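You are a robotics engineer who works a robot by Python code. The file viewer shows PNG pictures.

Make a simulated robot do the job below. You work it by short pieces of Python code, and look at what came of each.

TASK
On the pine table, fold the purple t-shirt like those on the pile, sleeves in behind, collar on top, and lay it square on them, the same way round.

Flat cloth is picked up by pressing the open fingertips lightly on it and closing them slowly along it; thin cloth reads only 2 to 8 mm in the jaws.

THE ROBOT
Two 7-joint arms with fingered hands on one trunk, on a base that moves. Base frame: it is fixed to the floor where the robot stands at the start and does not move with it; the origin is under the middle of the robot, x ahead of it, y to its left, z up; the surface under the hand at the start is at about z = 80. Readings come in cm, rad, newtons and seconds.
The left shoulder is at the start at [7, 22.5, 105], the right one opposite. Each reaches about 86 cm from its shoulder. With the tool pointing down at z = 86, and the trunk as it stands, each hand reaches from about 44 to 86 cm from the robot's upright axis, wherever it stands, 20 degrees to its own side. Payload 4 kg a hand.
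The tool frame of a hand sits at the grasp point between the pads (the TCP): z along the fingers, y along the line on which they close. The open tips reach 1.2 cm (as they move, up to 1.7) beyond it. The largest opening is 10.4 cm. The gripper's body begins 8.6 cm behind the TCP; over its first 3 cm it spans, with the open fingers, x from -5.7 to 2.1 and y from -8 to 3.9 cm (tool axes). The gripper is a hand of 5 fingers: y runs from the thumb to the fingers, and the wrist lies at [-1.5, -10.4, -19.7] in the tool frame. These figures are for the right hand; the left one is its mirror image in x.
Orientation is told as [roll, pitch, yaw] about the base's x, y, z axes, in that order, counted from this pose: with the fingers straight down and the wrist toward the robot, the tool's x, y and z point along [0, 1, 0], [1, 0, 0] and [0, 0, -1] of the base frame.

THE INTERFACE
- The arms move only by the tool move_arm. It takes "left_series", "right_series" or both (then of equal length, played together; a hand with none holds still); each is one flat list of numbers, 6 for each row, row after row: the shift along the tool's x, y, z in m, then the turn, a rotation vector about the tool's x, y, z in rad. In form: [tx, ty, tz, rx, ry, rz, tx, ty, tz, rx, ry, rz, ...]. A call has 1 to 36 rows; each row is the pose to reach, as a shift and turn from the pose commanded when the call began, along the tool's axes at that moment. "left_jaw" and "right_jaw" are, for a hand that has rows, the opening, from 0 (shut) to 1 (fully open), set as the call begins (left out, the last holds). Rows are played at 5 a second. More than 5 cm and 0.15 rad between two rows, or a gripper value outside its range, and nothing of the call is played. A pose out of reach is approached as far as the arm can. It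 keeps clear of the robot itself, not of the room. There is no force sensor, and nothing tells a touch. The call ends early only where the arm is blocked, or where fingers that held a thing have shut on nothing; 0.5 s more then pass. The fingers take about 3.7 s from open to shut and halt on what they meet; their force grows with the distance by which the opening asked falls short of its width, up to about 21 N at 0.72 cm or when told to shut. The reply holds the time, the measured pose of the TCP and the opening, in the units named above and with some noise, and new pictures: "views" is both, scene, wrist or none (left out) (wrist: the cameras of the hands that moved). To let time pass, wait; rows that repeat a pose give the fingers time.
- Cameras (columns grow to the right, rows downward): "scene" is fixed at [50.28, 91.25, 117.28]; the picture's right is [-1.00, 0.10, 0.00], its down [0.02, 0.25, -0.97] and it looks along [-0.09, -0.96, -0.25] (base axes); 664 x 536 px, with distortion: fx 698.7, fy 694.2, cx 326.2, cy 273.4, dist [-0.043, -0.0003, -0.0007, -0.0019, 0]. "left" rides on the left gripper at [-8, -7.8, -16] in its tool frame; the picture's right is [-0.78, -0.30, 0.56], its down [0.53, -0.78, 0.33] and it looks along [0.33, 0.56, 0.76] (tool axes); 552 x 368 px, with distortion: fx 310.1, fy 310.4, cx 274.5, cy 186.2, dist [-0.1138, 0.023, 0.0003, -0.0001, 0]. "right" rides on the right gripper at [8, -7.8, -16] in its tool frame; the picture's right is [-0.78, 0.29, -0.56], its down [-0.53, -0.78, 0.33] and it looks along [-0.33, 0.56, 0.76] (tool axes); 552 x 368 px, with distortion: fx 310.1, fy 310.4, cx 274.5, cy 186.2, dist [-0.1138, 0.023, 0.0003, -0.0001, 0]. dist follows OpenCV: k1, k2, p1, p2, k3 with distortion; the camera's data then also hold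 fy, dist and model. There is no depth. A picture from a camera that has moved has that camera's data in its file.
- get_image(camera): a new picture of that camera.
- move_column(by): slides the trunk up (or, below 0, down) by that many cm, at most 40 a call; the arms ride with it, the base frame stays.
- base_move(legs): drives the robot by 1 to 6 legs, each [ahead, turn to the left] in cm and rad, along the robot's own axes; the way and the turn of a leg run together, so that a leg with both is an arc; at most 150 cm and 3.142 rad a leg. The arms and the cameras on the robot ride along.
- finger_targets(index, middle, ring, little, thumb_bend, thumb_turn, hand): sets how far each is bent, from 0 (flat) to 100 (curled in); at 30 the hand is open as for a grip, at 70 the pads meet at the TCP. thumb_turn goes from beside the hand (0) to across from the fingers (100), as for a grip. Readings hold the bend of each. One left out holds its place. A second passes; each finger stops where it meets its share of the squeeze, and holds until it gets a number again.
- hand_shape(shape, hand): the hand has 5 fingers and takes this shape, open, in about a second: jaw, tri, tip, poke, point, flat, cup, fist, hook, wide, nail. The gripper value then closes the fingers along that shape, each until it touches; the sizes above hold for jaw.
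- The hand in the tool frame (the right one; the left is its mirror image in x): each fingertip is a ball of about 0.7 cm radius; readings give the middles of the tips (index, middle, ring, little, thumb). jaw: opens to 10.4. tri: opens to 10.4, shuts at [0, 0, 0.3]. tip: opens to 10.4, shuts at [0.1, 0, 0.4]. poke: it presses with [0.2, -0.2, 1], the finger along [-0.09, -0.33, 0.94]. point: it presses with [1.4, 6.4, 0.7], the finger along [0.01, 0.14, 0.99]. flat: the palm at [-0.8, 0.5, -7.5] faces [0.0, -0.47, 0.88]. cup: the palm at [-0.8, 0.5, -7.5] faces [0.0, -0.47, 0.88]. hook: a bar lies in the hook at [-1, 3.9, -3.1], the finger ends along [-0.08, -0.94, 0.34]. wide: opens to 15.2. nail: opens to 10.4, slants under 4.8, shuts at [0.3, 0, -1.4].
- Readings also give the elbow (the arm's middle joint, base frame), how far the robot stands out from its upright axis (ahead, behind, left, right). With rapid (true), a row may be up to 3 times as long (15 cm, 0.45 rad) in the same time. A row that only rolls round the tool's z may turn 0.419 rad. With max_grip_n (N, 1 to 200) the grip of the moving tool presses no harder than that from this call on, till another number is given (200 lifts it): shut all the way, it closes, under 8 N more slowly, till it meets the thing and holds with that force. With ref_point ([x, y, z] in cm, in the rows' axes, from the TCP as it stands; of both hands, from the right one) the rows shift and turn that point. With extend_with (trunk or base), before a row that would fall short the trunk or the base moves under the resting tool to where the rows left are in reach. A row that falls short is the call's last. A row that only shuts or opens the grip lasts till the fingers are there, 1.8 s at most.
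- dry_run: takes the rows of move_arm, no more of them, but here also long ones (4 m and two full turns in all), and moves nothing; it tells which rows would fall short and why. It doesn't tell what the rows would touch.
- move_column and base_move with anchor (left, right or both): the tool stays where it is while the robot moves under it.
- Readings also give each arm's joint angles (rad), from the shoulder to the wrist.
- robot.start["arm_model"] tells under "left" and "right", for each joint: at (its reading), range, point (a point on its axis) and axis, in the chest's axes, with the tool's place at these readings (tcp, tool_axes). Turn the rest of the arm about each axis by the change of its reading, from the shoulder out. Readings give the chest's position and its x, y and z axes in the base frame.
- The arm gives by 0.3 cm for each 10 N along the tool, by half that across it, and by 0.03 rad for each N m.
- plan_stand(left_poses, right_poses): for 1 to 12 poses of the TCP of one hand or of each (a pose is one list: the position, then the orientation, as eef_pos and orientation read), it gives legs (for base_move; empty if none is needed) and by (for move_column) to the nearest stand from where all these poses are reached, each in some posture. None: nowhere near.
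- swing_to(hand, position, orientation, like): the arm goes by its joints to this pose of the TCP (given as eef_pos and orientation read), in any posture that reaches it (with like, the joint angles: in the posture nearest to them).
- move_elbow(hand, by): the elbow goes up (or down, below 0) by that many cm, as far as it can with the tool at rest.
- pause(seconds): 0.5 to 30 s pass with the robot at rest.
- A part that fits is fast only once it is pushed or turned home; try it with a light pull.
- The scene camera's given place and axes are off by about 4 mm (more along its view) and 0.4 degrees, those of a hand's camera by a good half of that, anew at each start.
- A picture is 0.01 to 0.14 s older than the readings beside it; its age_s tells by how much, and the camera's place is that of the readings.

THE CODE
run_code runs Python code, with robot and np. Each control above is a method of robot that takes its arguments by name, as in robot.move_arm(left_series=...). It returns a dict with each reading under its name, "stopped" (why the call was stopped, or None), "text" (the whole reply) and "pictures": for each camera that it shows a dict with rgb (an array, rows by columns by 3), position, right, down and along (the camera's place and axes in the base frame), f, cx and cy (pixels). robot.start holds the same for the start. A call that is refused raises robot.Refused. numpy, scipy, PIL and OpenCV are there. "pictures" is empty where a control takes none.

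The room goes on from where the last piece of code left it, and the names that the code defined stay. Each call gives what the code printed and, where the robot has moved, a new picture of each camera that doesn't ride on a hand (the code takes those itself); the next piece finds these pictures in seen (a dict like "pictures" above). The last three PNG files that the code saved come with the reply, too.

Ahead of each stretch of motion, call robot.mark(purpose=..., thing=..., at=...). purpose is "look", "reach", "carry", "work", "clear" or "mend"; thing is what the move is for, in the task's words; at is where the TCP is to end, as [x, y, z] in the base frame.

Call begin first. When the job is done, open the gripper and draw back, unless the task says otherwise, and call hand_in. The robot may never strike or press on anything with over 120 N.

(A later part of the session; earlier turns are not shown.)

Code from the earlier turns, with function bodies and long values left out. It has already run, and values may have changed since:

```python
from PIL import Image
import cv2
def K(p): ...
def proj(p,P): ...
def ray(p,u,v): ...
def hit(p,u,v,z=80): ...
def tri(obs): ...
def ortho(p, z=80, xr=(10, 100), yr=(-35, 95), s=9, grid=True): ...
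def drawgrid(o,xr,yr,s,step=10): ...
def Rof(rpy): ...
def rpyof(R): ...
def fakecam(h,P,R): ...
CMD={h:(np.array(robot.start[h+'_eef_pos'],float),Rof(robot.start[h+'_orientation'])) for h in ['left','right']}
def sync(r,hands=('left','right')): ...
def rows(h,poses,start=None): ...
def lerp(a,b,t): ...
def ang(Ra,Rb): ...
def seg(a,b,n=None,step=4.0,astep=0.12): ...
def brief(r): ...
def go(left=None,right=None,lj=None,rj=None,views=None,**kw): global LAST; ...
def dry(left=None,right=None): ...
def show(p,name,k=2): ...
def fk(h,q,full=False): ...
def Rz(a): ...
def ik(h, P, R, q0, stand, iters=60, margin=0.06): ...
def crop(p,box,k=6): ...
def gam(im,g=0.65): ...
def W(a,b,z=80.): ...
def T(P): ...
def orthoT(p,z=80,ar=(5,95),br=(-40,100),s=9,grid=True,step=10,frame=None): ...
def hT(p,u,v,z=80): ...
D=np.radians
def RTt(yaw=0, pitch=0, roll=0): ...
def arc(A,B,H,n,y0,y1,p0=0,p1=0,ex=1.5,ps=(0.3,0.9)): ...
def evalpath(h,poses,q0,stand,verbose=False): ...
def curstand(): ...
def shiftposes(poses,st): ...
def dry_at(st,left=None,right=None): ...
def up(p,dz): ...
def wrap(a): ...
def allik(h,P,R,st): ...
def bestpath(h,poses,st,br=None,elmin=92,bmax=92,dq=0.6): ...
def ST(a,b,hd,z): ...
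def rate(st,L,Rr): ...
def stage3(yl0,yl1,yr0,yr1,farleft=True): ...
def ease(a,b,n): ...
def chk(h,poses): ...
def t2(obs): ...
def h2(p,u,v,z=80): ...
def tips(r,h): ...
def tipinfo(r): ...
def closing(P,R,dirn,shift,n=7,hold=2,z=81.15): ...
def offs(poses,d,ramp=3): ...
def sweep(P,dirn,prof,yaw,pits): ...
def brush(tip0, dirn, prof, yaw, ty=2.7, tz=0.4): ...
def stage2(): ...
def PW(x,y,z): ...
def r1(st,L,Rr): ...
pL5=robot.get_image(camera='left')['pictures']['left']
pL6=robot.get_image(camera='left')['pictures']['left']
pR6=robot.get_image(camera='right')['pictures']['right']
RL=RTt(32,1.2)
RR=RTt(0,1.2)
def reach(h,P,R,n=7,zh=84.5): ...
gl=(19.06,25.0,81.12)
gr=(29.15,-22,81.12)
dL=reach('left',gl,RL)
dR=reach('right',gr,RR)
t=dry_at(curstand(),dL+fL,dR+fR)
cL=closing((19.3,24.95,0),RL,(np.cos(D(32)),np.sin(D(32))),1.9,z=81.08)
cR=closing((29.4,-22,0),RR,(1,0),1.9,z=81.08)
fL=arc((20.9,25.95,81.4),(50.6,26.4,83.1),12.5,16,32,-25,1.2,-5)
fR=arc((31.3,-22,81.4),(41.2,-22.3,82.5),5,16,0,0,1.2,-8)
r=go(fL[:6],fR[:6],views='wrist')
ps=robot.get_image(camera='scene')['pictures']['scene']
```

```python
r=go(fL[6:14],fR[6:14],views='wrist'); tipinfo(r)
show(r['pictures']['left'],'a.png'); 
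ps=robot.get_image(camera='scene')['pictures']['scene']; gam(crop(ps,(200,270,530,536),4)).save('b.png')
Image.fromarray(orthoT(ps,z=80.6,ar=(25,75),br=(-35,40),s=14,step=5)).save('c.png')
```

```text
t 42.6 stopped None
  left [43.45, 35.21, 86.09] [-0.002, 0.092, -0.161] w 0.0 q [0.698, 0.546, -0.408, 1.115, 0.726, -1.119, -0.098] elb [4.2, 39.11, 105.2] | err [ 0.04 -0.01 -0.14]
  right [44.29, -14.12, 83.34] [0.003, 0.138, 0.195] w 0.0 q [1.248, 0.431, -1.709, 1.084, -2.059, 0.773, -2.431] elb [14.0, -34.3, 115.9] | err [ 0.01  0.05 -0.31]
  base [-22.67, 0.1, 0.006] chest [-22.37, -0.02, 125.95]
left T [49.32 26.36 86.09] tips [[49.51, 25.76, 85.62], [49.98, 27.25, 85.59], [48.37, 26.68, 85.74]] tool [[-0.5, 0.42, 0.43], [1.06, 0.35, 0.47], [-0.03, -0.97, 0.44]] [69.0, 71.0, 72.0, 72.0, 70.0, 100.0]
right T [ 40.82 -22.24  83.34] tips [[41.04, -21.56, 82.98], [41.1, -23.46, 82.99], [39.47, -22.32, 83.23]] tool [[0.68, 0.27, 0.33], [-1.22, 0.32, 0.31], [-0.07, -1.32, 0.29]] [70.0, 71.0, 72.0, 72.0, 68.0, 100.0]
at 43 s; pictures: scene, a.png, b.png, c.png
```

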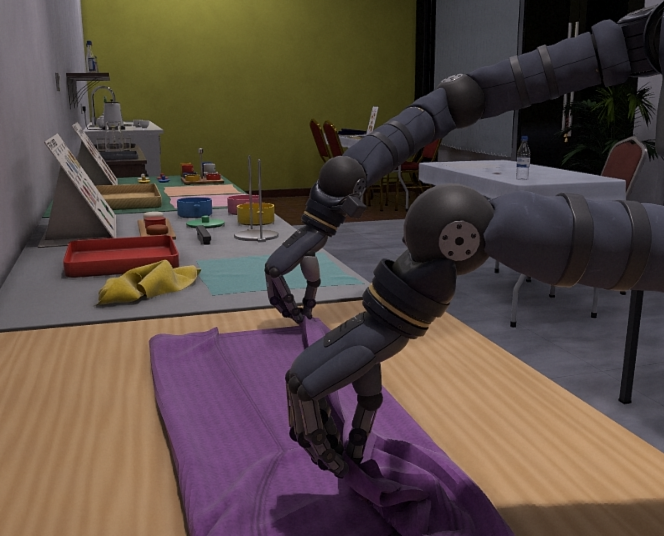

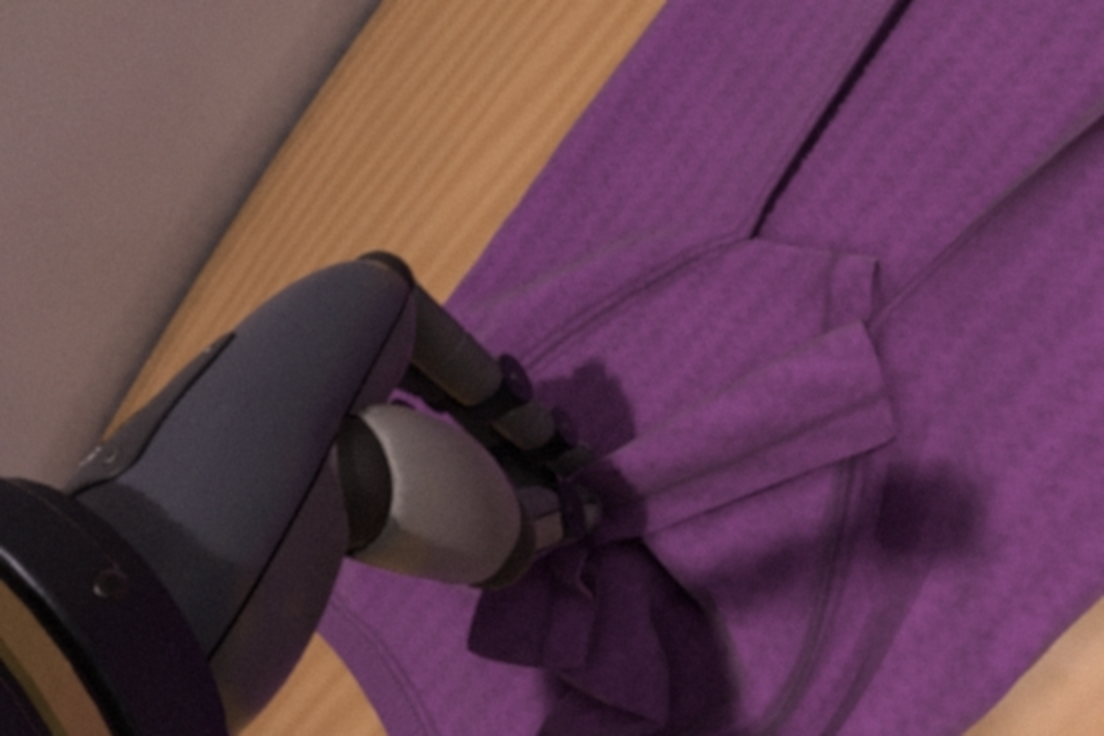

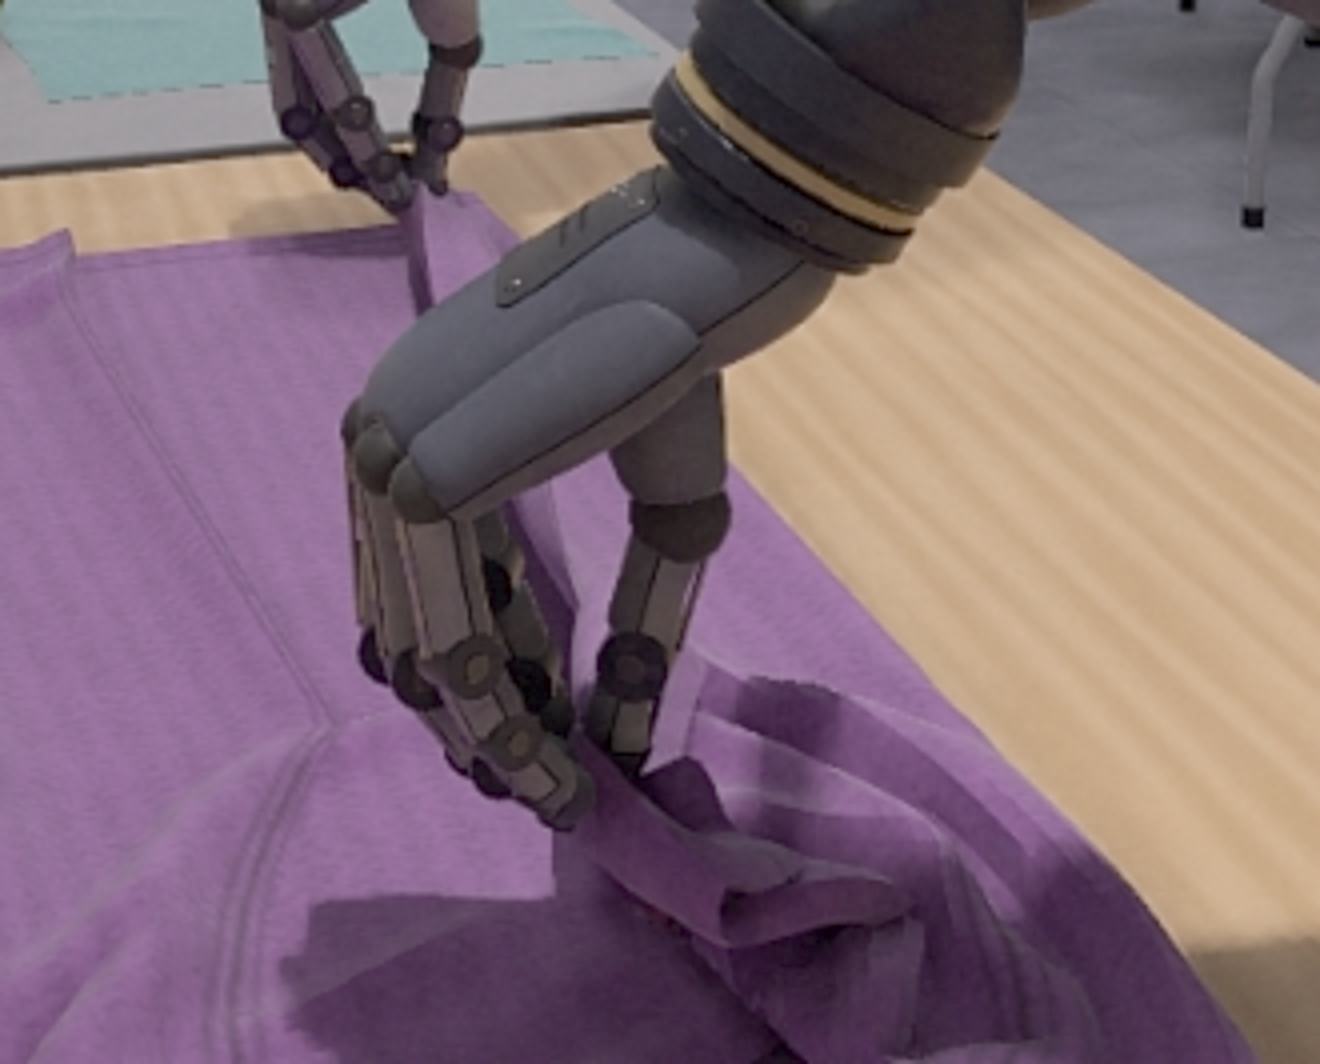

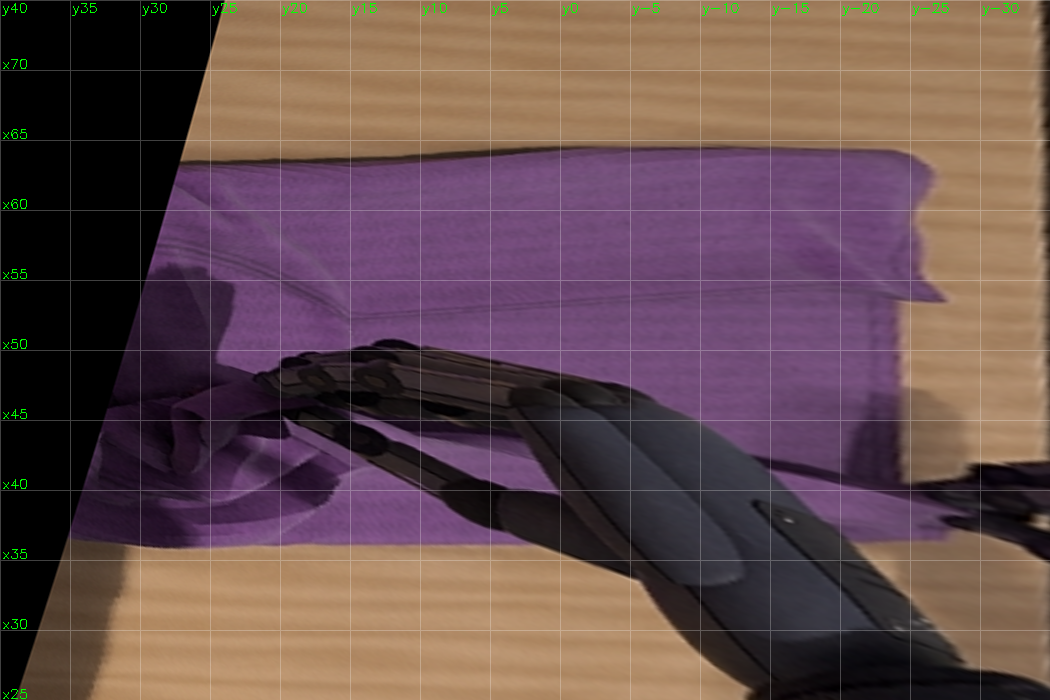

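```python
eL=[(W(50.4,26.4,84.4),RTt(-23,-5)),(W(51.1,26.4,83.3),RTt(-25,-5))]; eR=[(W(41.1,-22.3,83.0),RTt(0,-8)),(W(41.3,-22.3,82.6),RTt(0,-8))]
r=go(eL,eR)
robot.mark(purpose='clear',thing='near side and sleeve of the purple t-shirt',at=[float(x) for x in W(61,21.5,85)])
prof=[(0,83.2),(0.1,83.1),(0.4,83.0),(0.8,82.9),(1.2,82.85),(1.6,82.8),(1.9,82.8)]
pits=[-5,-4,-3,-2,0,1,2]
sL=sweep((51.1,26.4),(0.85,-0.53),prof,-25,pits); sR=sweep((41.3,-22.3),(1,0),[(s,z-0.6) for s,z in prof],0,pits)
t=dry_at(curstand(),sL,sR); print(t)
r=go(sL,sR,lj=0.385,rj=0.385,views='wrist'); tipinfo(r)
show(r['pictures']['left'],'a.png'); show(r['pictures']['right'],'b.png')
ps=robot.get_image(camera='scene')['pictures']['scene']; gam(crop(ps,(200,270,530,536),4)).save('c.png')
```

```text
t 44.4 stopped None
  left [45.14, 35.6, 83.15] [-0.003, 0.085, -0.246] w 0.0 q [0.763, 0.489, -0.421, 0.888, 0.803, -1.014, -0.316] elb [6.2, 37.4, 105.9] | err [-0.05  0.01 -0.15]
  right [44.81, -14.02, 82.38] [-0.002, 0.141, 0.194] w 0.0 q [1.232, 0.398, -1.709, 1.018, -2.04, 0.756, -2.466] elb [14.2, -33.3, 115.4] | err [ 0.04  0.07 -0.22]
  base [-22.67, 0.1, 0.006] chest [-22.4, -0.0, 125.95]
every row is in reach
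t 46.3 stopped None
  left [47.0, 34.91, 82.63] [0.003, -0.031, -0.246] w 3.83 q [0.735, 0.468, -0.391, 0.876, 0.824, -0.88, -0.365] elb [5.8, 36.81, 105.1] | err [ 0.04  0.01 -0.17]
  right [46.67, -13.66, 81.94] [0.003, -0.03, 0.192] w 4.07 q [1.194, 0.422, -1.71, 1.061, -2.3, 0.614, -2.255] elb [13.4, -34.1, 114.3] | err [ 0.03  0.07 -0.26]
  base [-22.67, 0.1, 0.006] chest [-22.37, -0.02, 125.95]
left T [52.75 25.39 82.63] tips [[54.97, 23.74, 82.26], [55.72, 25.25, 82.28], [50.16, 26.64, 82.23]] tool [[-0.56, 2.69, 0.45], [1.12, 2.74, 0.44], [0.03, -2.89, 0.31]] [54.0, 55.0, 55.0, 55.0, 55.0, 100.0]
right T [ 43.24 -22.24  81.94] tips [[46.06, -21.6, 81.66], [46.05, -23.32, 81.63], [40.43, -22.27, 81.55]] tool [[0.63, 2.81, 0.37], [-1.09, 2.79, 0.39], [-0.03, -2.83, 0.31]] [54.0, 55.0, 54.0, 54.0, 54.0, 100.0]
at 46 s; pictures: scene, a.png, b.png, c.png
```

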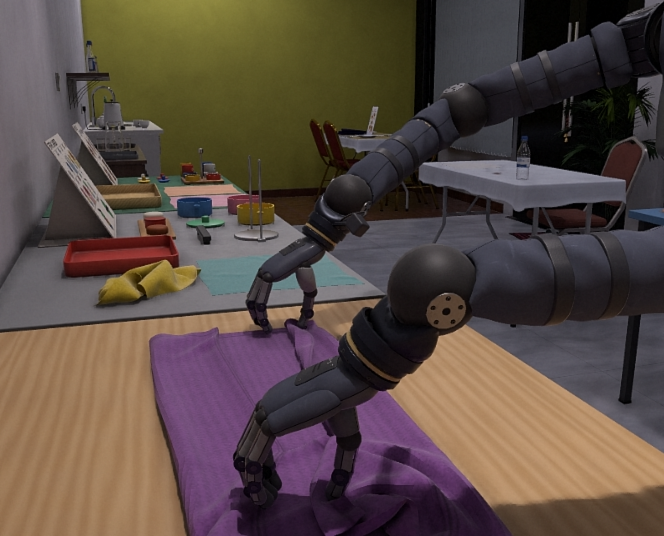

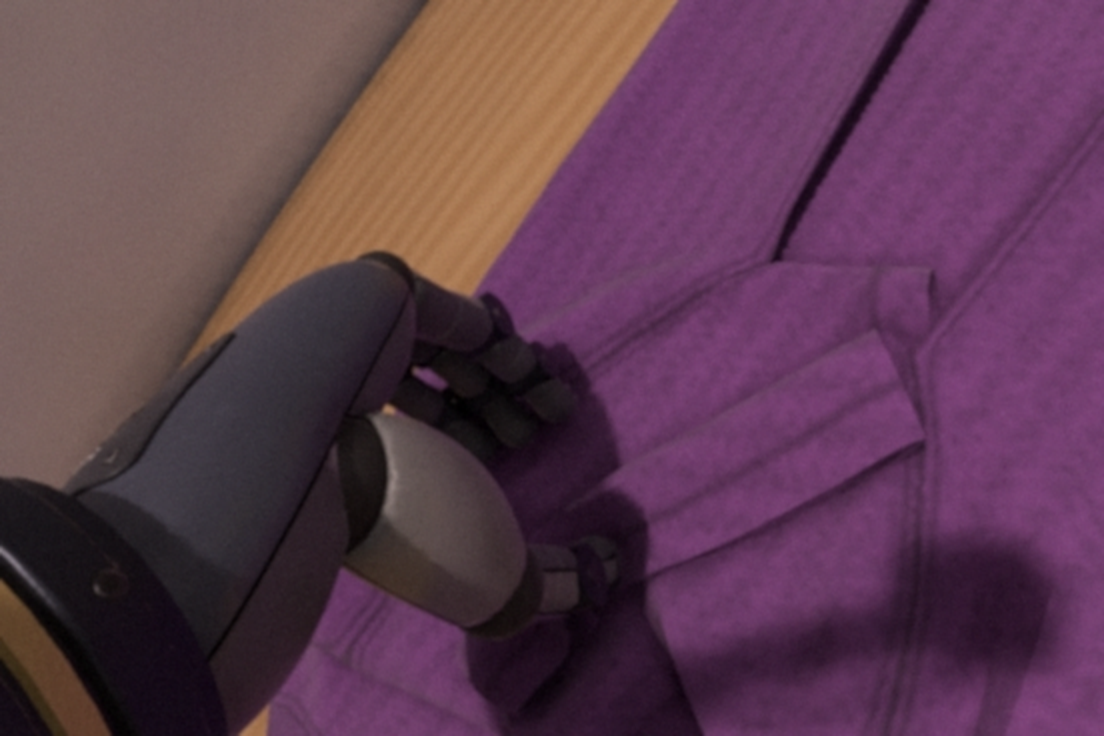

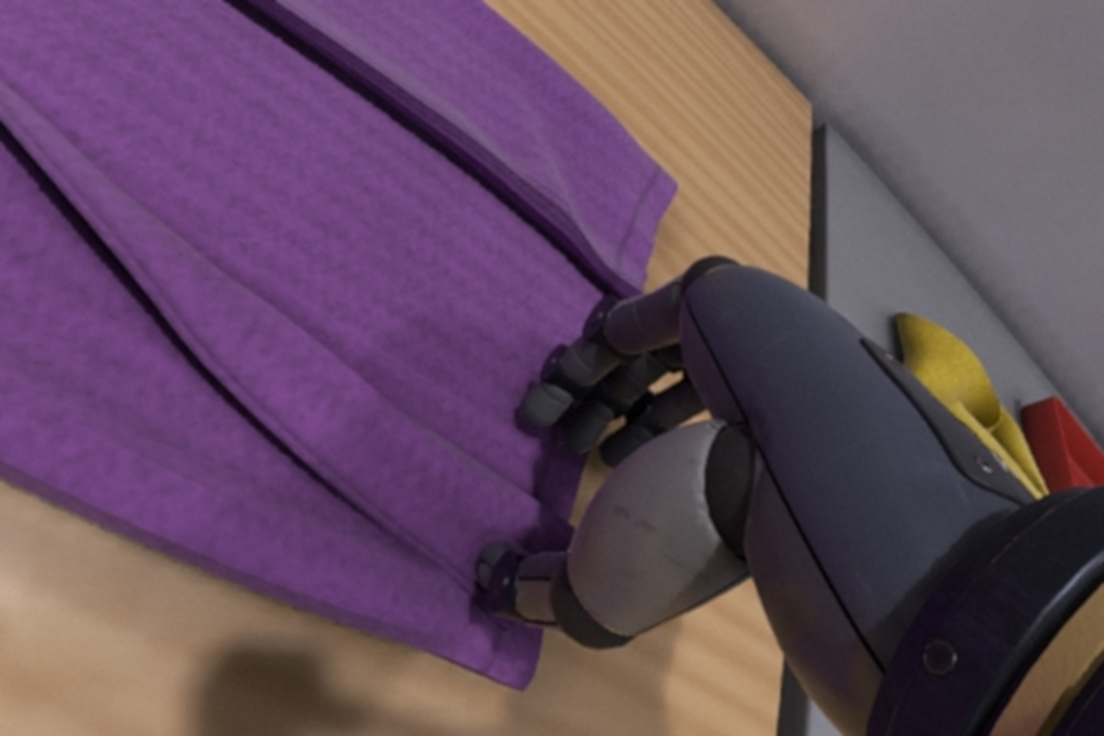

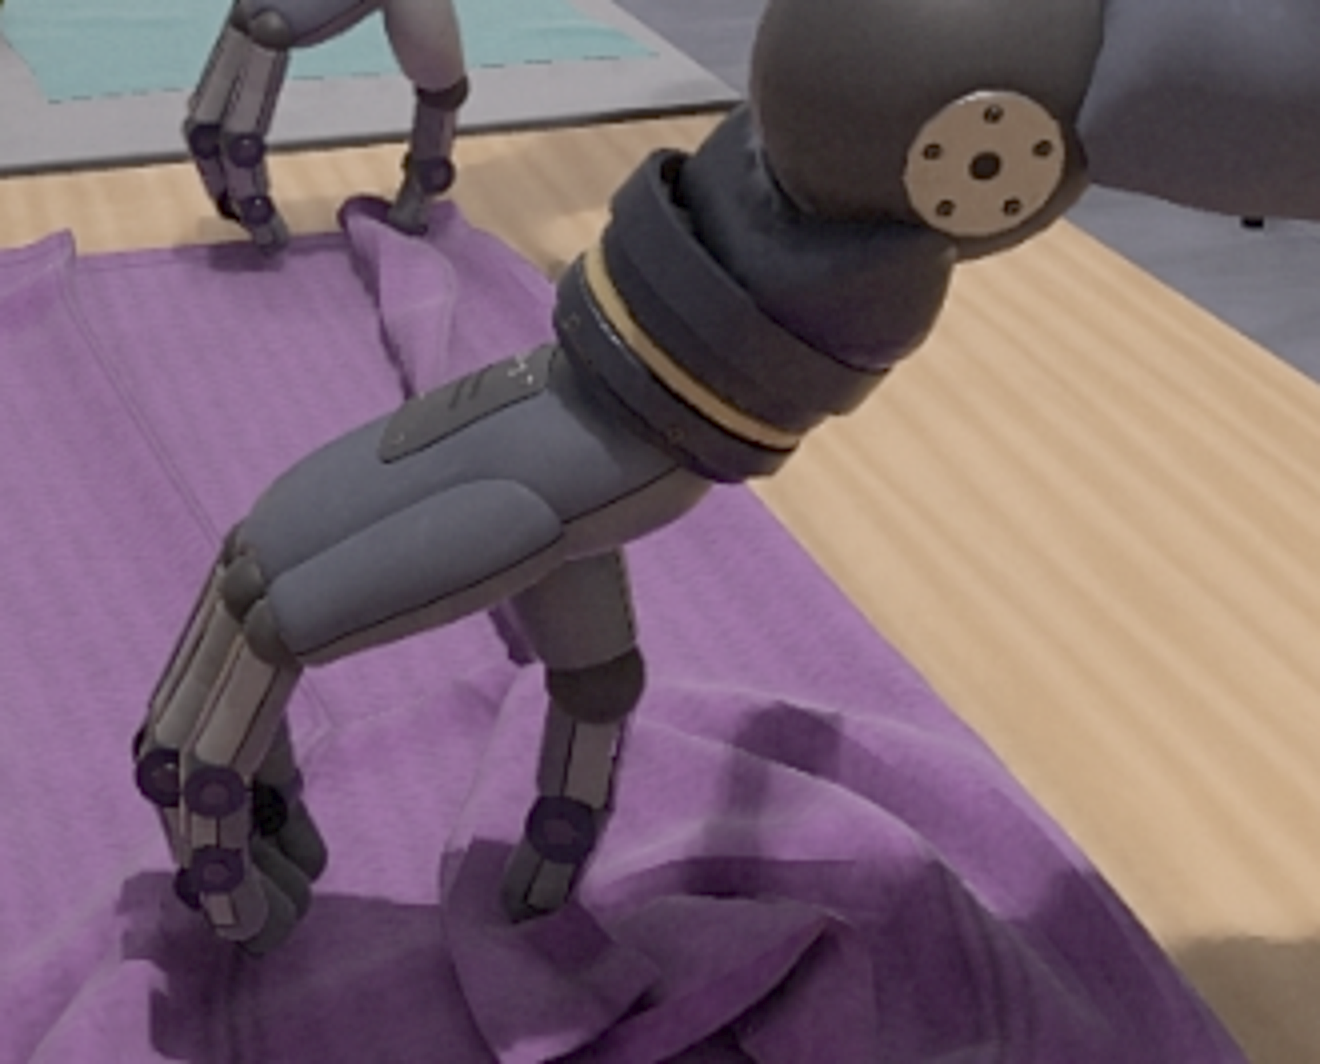

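```python
sync(r)
tl=T(CMD['left'][0]+CMD['left'][1]@[0,-2.85,0.3]); tr=T(CMD['right'][0]+CMD['right'][1]@[0,-2.85,0.3]); print(tl,tr)
bL=brush(tl,(0.9,-0.44),[(0.6,82.05,4),(1.6,82.0,7),(2.8,82.0,10),(4,82.0,13),(5.2,82.0,16),(6.4,82.0,18),(7.6,82.0,20),(8.8,82.05,22),(10,82.2,24),(10.8,83.2,26),(11,85,28),(10.5,88,28)],-25,-2.85,0.3)
bR=brush(tr,(1,0),[(0.5,81.5,4),(1.3,81.5,6),(2.2,81.5,8),(3.1,81.5,10),(4,81.5,12),(4.9,81.5,14),(5.8,81.5,16),(6.7,81.6,17),(7.5,81.9,18),(8,83,18),(8.2,85,18),(8,88,18)],0,-2.85,0.3)
t=dry_at(curstand(),bL,bR); print(t)
if 'every row' in t:
    r=go(bL,bR,views='wrist'); tipinfo(r)
    show(r['pictures']['left'],'a.png'); show(r['pictures']['right'],'b.png')
    ps=robot.get_image(camera='scene')['pictures']['scene']; gam(crop(ps,(200,270,530,536),4)).save('c.png')
```

```text
[50.1803431  26.59322693 82.24180964] [ 40.40525319 -22.24273572  81.55464916]
every row is in reach
t 50.1 stopped None
  left [56.71, 32.34, 89.59] [-0.005, -0.49, -0.246] w 3.83 q [0.829, 0.347, -0.232, 0.677, 1.173, -0.513, -0.864] elb [8.8, 33.4, 106.3] | err [ 0.01  0.07 -0.01]
  right [54.31, -12.16, 89.15] [-0.005, -0.314, 0.187] w 4.03 q [1.215, 0.375, -1.613, 0.977, -2.627, 0.501, -2.063] elb [14.3, -32.6, 114.9] | err [ 0.    0.03 -0.02]
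  base [-22.67, 0.1, 0.006] chest [-22.36, -0.0, 125.95]
left T [61.8  21.03 89.59] tips [[63.91, 19.43, 90.46], [64.66, 20.94, 90.49], [59.64, 22.07, 87.96]] tool [[-0.56, 2.69, 0.45], [1.12, 2.74, 0.44], [0.03, -2.89, 0.31]] [54.0, 55.0, 55.0, 55.0, 55.0, 100.0]
right T [ 51.03 -22.21  89.15] tips [[53.82, -21.59, 89.66], [53.8, -23.31, 89.65], [48.43, -22.23, 87.98]] tool [[0.63, 2.81, 0.37], [-1.09, 2.79, 0.39], [-0.03, -2.83, 0.31]] [54.0, 55.0, 54.0, 54.0, 55.0, 100.0]
at 50 s; pictures: scene, a.png, b.png, c.png
```

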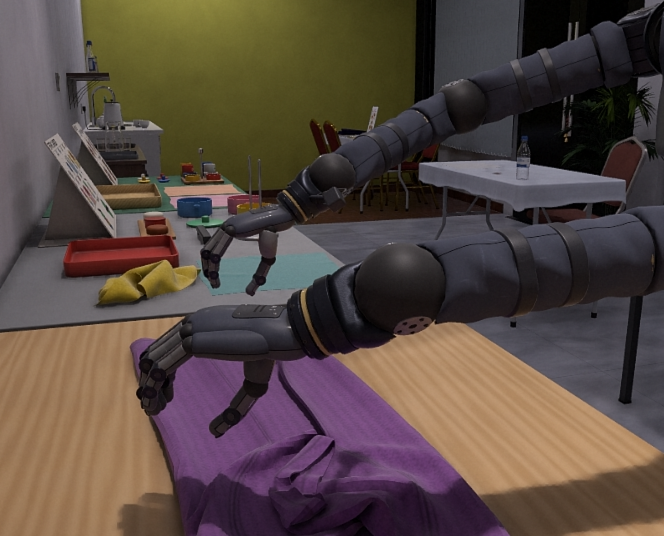

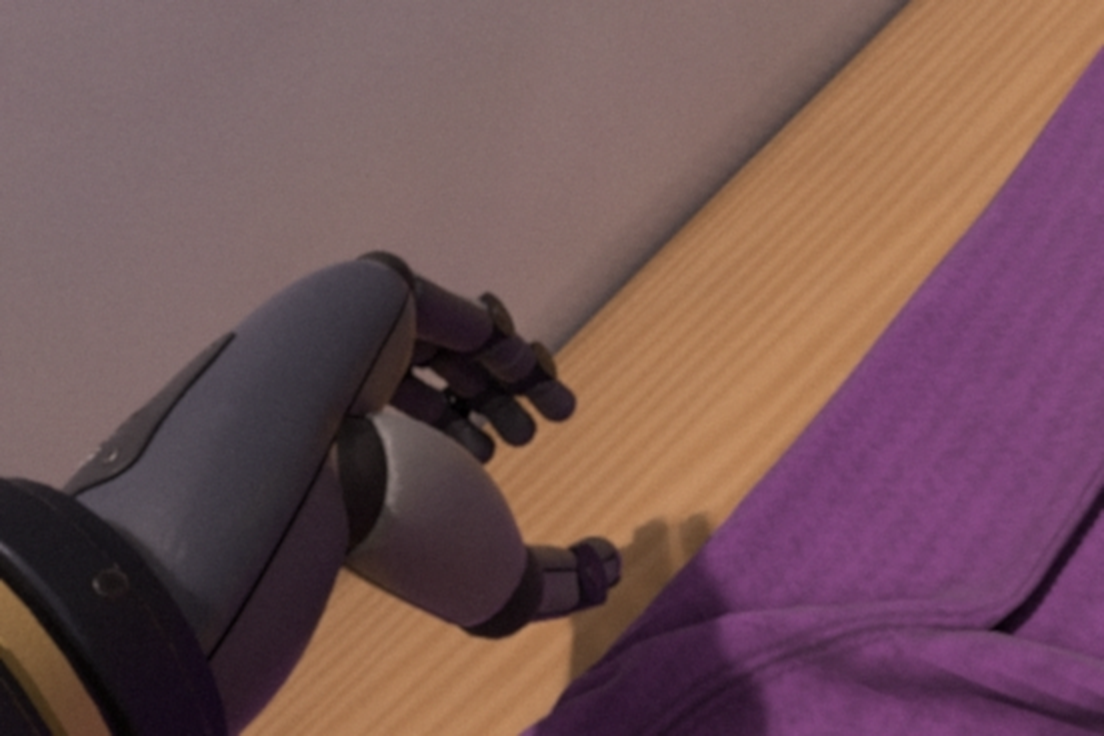

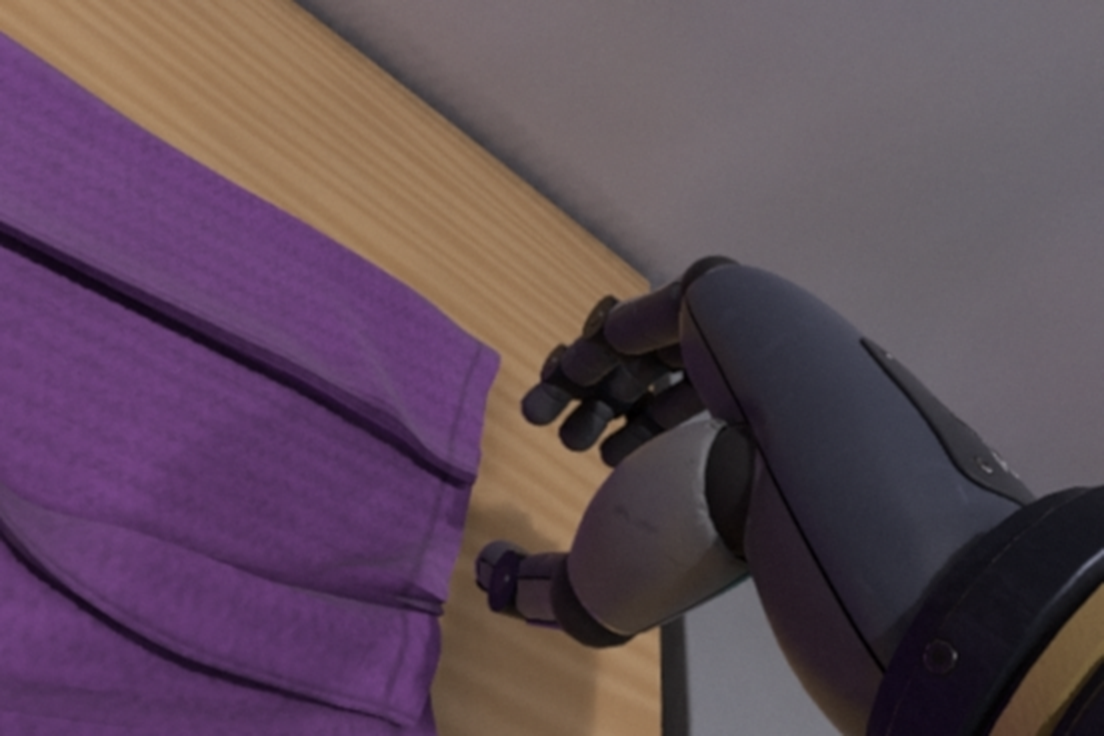

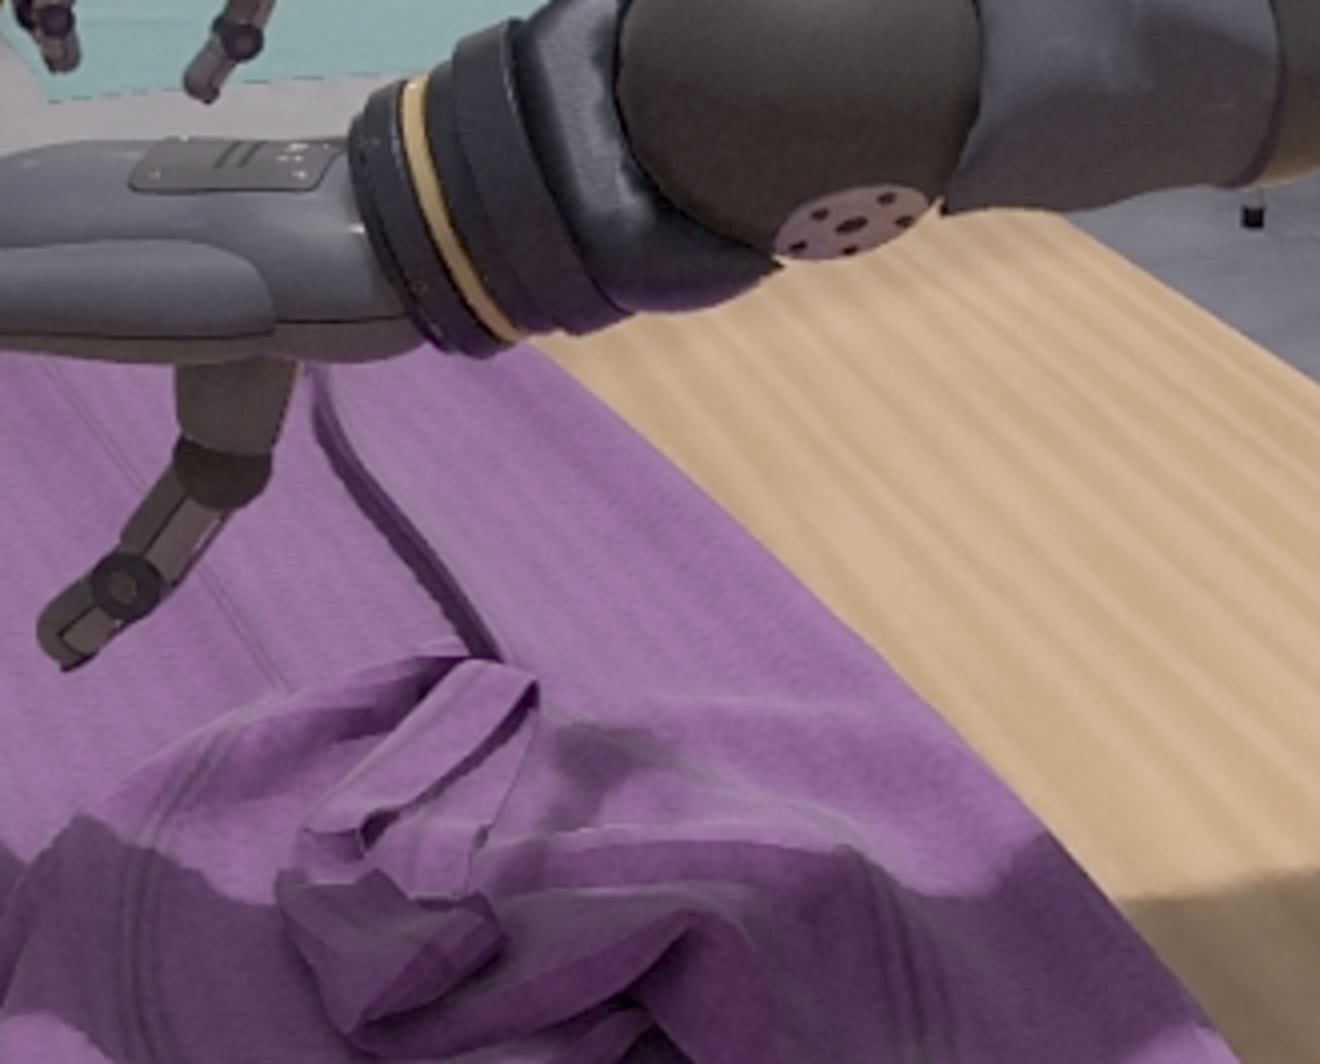

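```python
pR7=r['pictures']['right'];pL7=r['pictures']['left']
Image.fromarray(orthoT(ps,z=80.8,ar=(25,75),br=(-35,40),s=14,step=5)).save('a.png')
Image.fromarray(orthoT(pR7,z=80.6,ar=(30,75),br=(-35,15),s=18,step=5)).save('b.png')
def preview(h,P,R,polys):
    c=fakecam(h,P,R); im=(pL7 if h=='left' else pR7)['rgb'].copy()
    for pl in polys: cv2.polylines(im,[proj(c,[W(*q,81) for q in pl]).astype(np.int32)],True,(0,255,0),2)
    return im
up_half=[(36,10),(36,44),(64,44),(64,10)]; lo_half=[(36,-25),(36,10),(64,10),(64,-25)]
ims=[preview('left',W(*P),RTt(y,pt),[up_half,lo_half]) for P,y,pt in [((50,38,100),0,0),((45,40,102),10,0),((42,36,100),20,-10),((50,34,100),30,0)]]
Image.fromarray(np.vstack([np.hstack(ims[:2]),np.hstack(ims[2:])])).save('c.png')
```

```text
at 50 s; pictures: a.png, b.png, c.png
```

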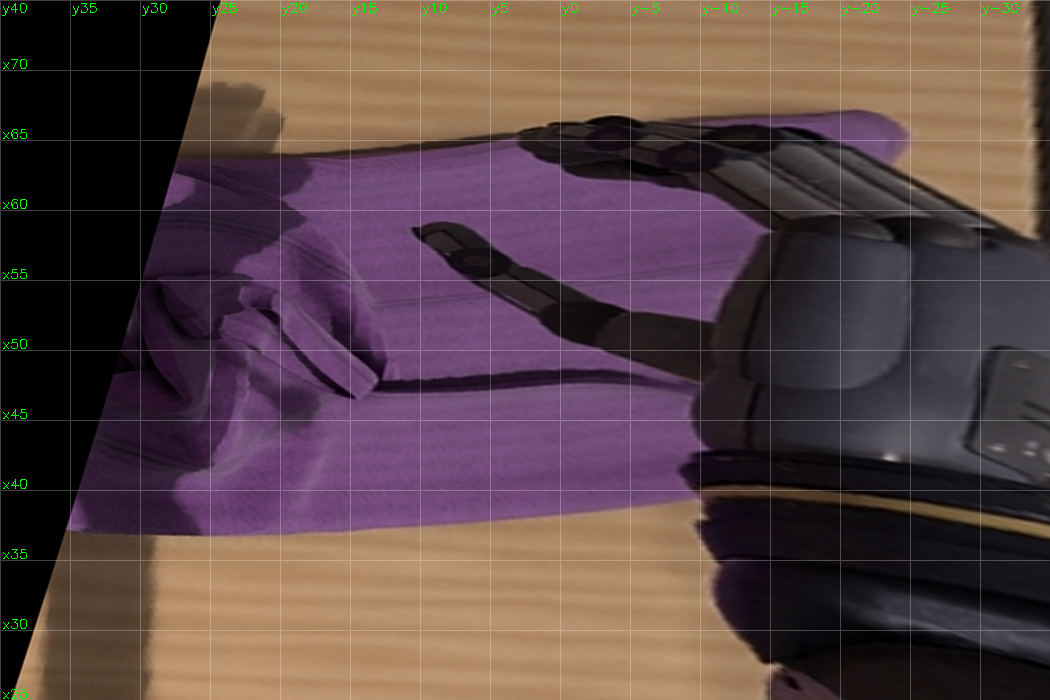

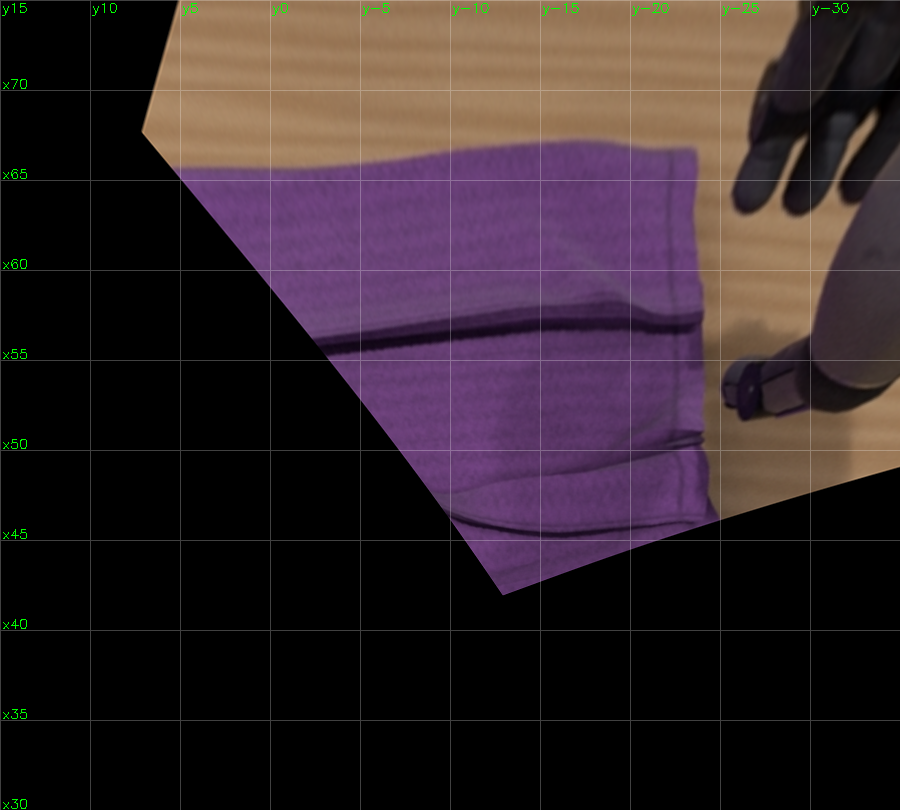

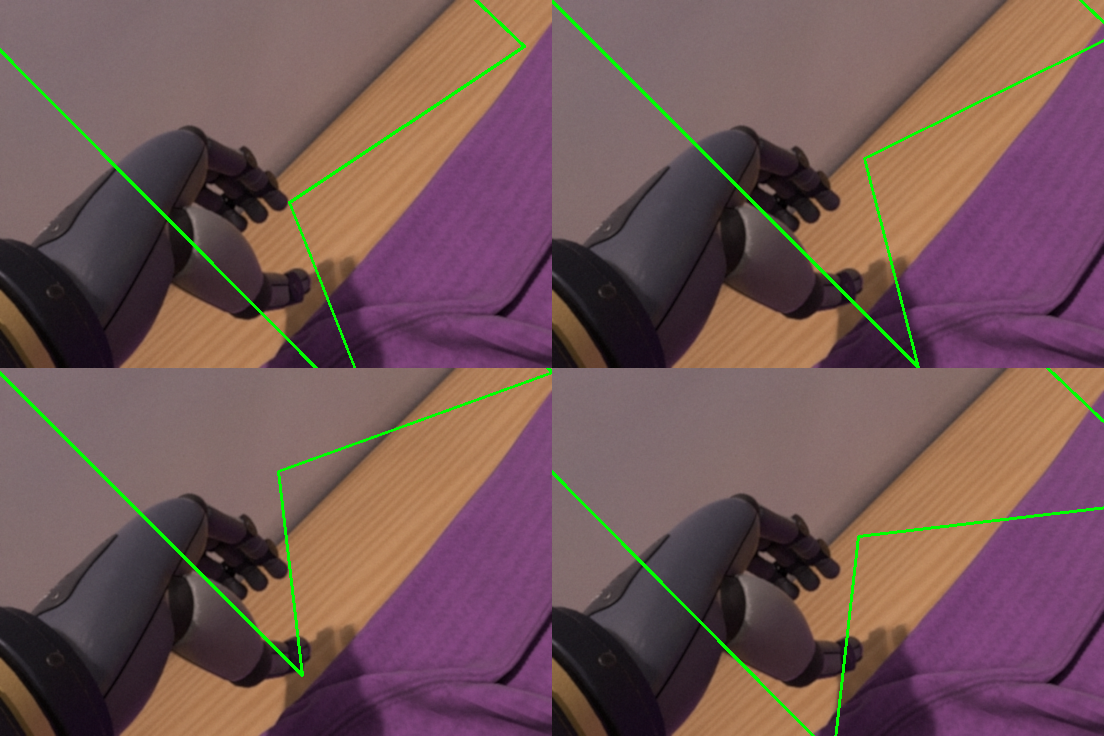

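```python
aL=ease(CMD['left'],(W(41,35,100),RTt(0,-10)),9); aR=ease(CMD['right'],(W(39,-22,93),RTt(0,-8)),9)
t=dry_at(curstand(),aL,aR); print(t,chk('left',aL))
if 'every row' in t:
    robot.mark(purpose='mend',thing='rumpled near sleeve of the purple t-shirt',at=[float(x) for x in aL[-1][0]])
    r=go(aL,aR,views='wrist')
    pL8=robot.get_image(camera='left')['pictures']['left'];pR8=robot.get_image(camera='right')['pictures']['right'];pS8=robot.get_image(camera='scene')['pictures']['scene']
    gam(crop(pL8,(250,60,552,368),4)).save('a.png')
    gam(Image.fromarray(orthoT(pL8,z=81.2,ar=(28,72),br=(0,52),s=20,step=5))).save('b.png')
    gam(Image.fromarray(orthoT(pR8,z=80.6,ar=(28,72),br=(-32,20),s=20,step=5))).save('c.png')
```

```text
every row is in reach (np.float64(3.53), np.float64(0.103))
t 52.4 stopped None
  left [33.57, 42.23, 99.94] [-0.002, 0.169, 0.194] w 3.83 q [0.583, 0.81, -0.183, 1.639, 0.733, -1.613, 0.342] elb [-1.3, 46.2, 107.7] | err [-0.07  0.11 -0.06]
  right [42.43, -14.19, 93.05] [-0.007, 0.136, 0.185] w 4.03 q [1.435, 0.555, -1.724, 1.372, -2.023, 0.949, -2.325] elb [13.6, -38.0, 121.6] | err [-0.03  0.04  0.05]
  base [-22.67, 0.1, 0.006] chest [-22.37, -0.01, 125.87]
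at 52 s; pictures: scene, a.png, b.png, c.png
```

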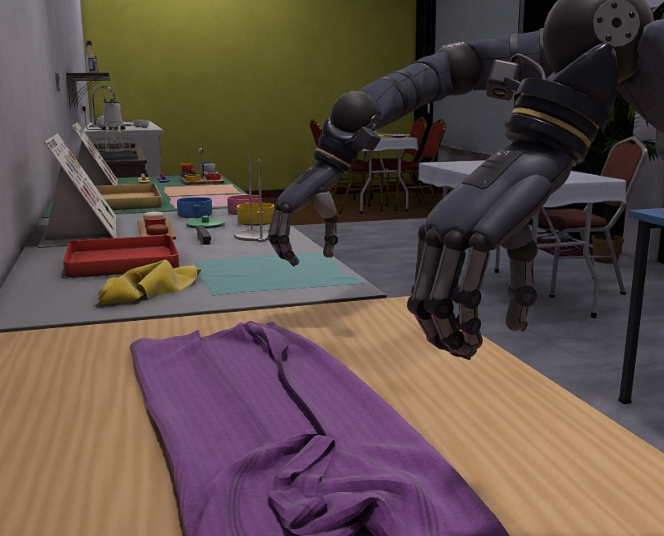

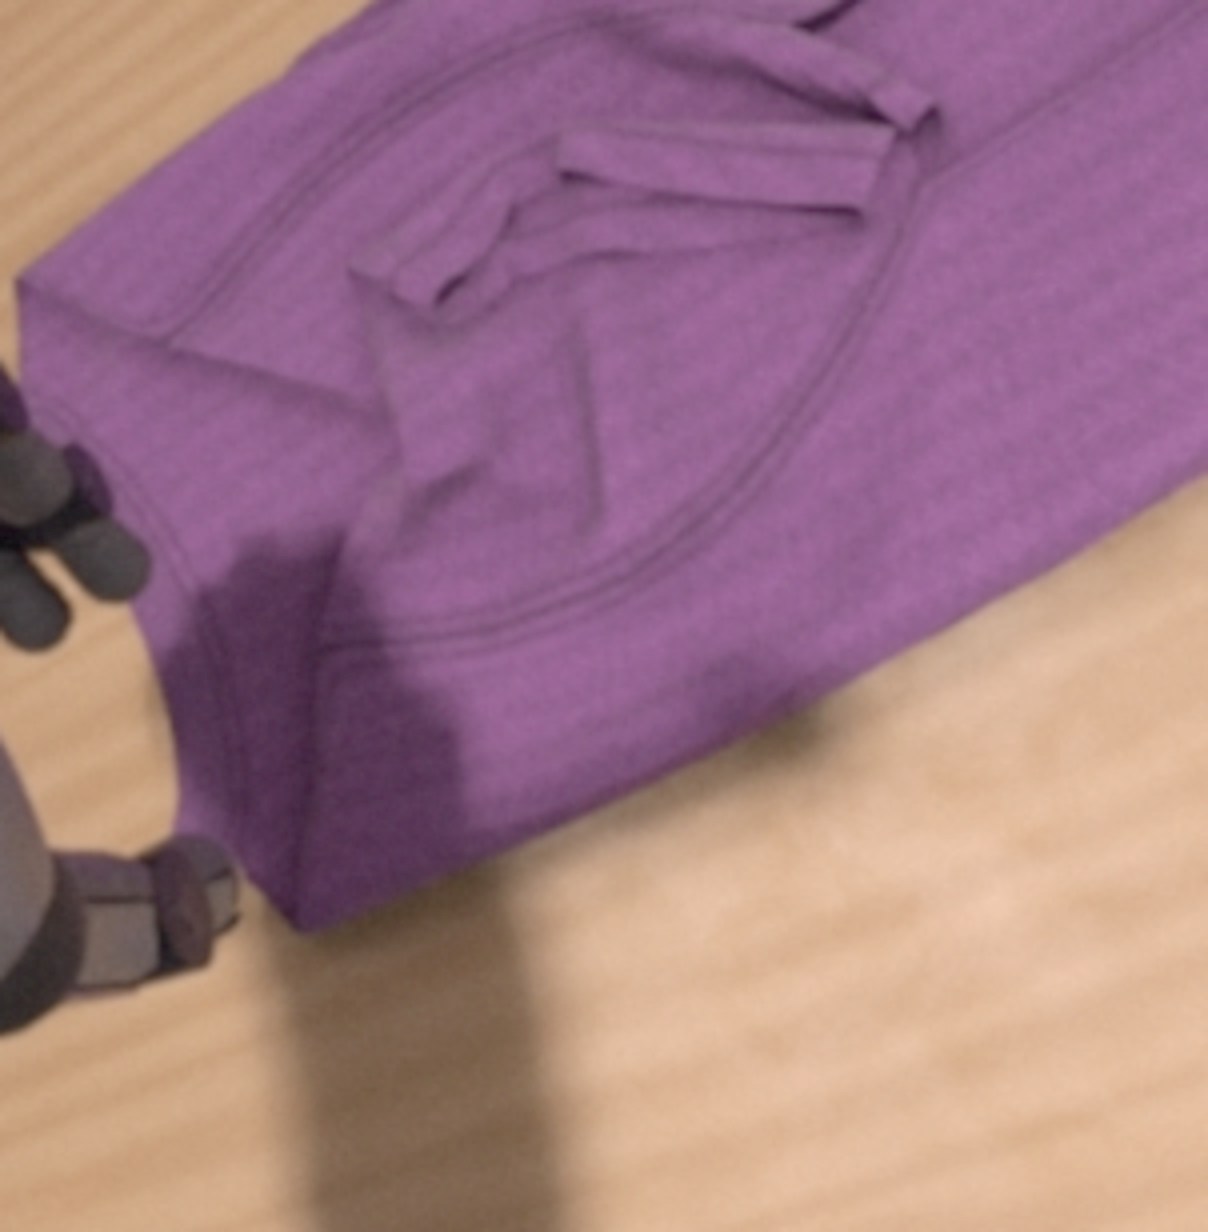

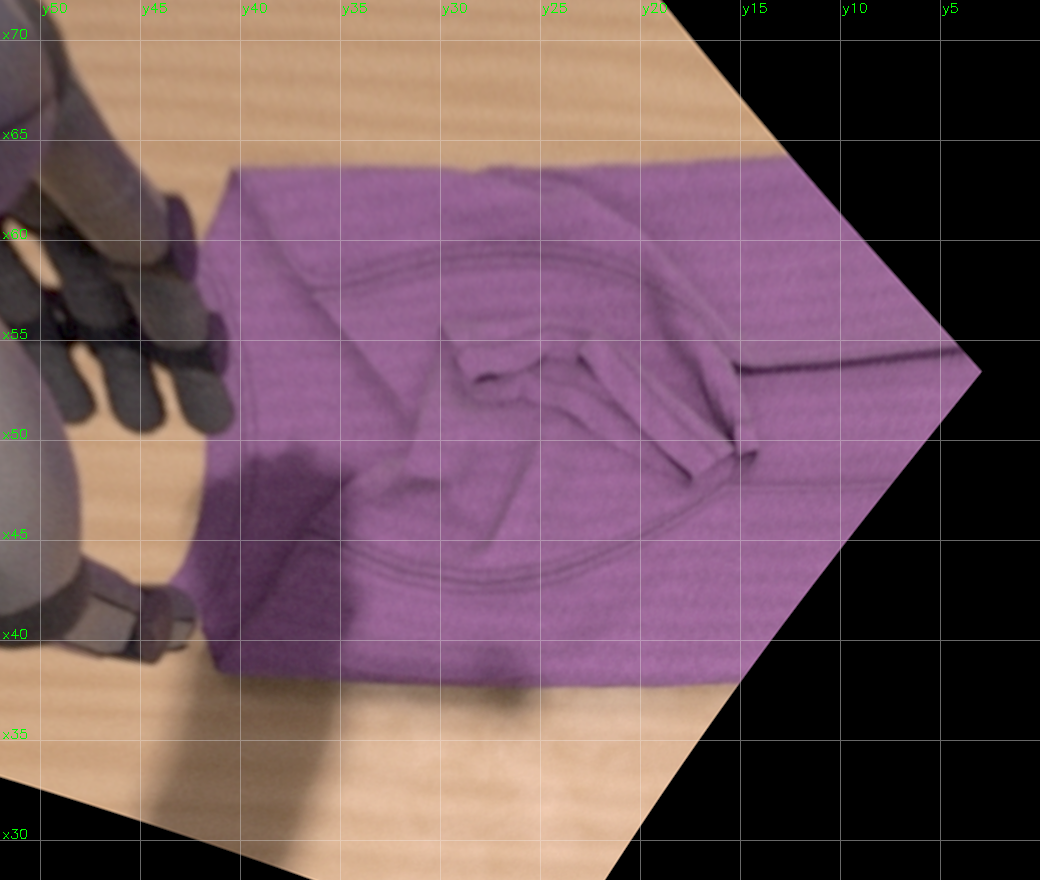

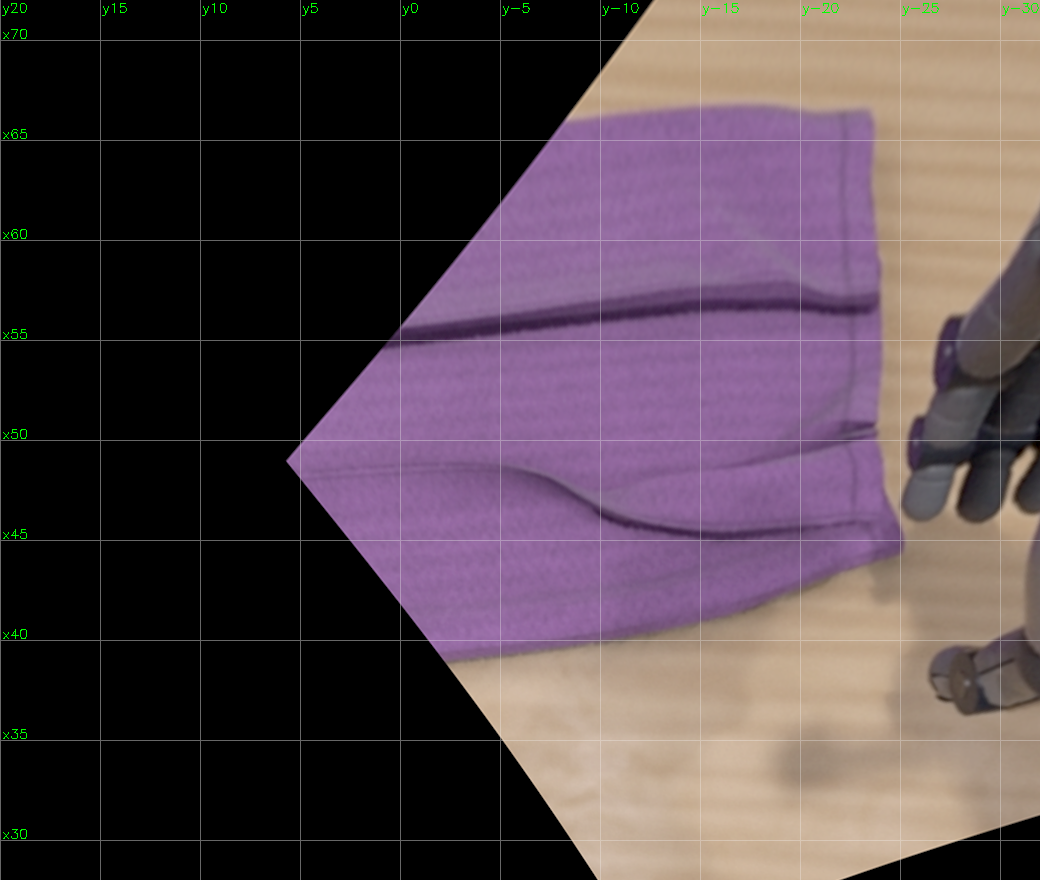

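```python
def tc(obs):
    X,e=tri([(p,o[0]+(u+.5)/k-.5,o[1]+(v+.5)/k-.5) for p,o,k,u,v in obs]); return T(X).round(2),[x.tolist() for x in e]
S=lambda u,v:(pS8,(200,270),4,u,v); Lf=lambda u,v:(pL8,(250,60),4,u,v)
for n,a,b in [('cuff low corner',(537,683),(862,213)),('crease end',(467,657),(893,127)),('upper edge mid',(358,842),(565,173)),('tip corner',(500,945),(437,303)),('crease corner',(355,1030),(352,268)),('pleat',(690,910),(485,465)),('pleat2',(845,850),(597,525)),('far armpit',(285,692),(805,25))]:
    print(n,tc([S(*a),Lf(*b)]))
gam(crop(pS8,(220,400,440,536),6)).save('a.png')
gam(crop(pS8,(120,310,360,430),6)).save('b.png')
gam(crop(pR8,(60,40,330,300),4)).save('c.png')
```

```text
cuff low corner (array([47.53, 17.79, 82.5 ]), [[-0.5, -0.3], [0.0, 0.6]])
crease end (array([48.95, 15.87, 82.55]), [[-1.2, -0.7], [0.1, 1.5]])
upper edge mid (array([53.59, 23.13, 82.02]), [[-1.0, -0.6], [0.1, 1.0]])
tip corner (array([51.96, 28.4 , 82.4 ]), [[-4.4, -2.2], [0.3, 3.6]])
crease corner (array([55.27, 29.86, 81.69]), [[-1.1, -0.6], [0.1, 0.9]])
pleat (array([47.35, 29.44, 82.78]), [[1.8, 0.6], [-0.1, -1.5]])
pleat2 (array([43.69, 28.04, 83.02]), [[-4.4, -1.3], [0.1, 3.9]])
far armpit (array([53.49, 15.34, 81.79]), [[0.9, 0.6], [-0.1, -0.9]])
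at 52 s; pictures: a.png, b.png, c.png
```

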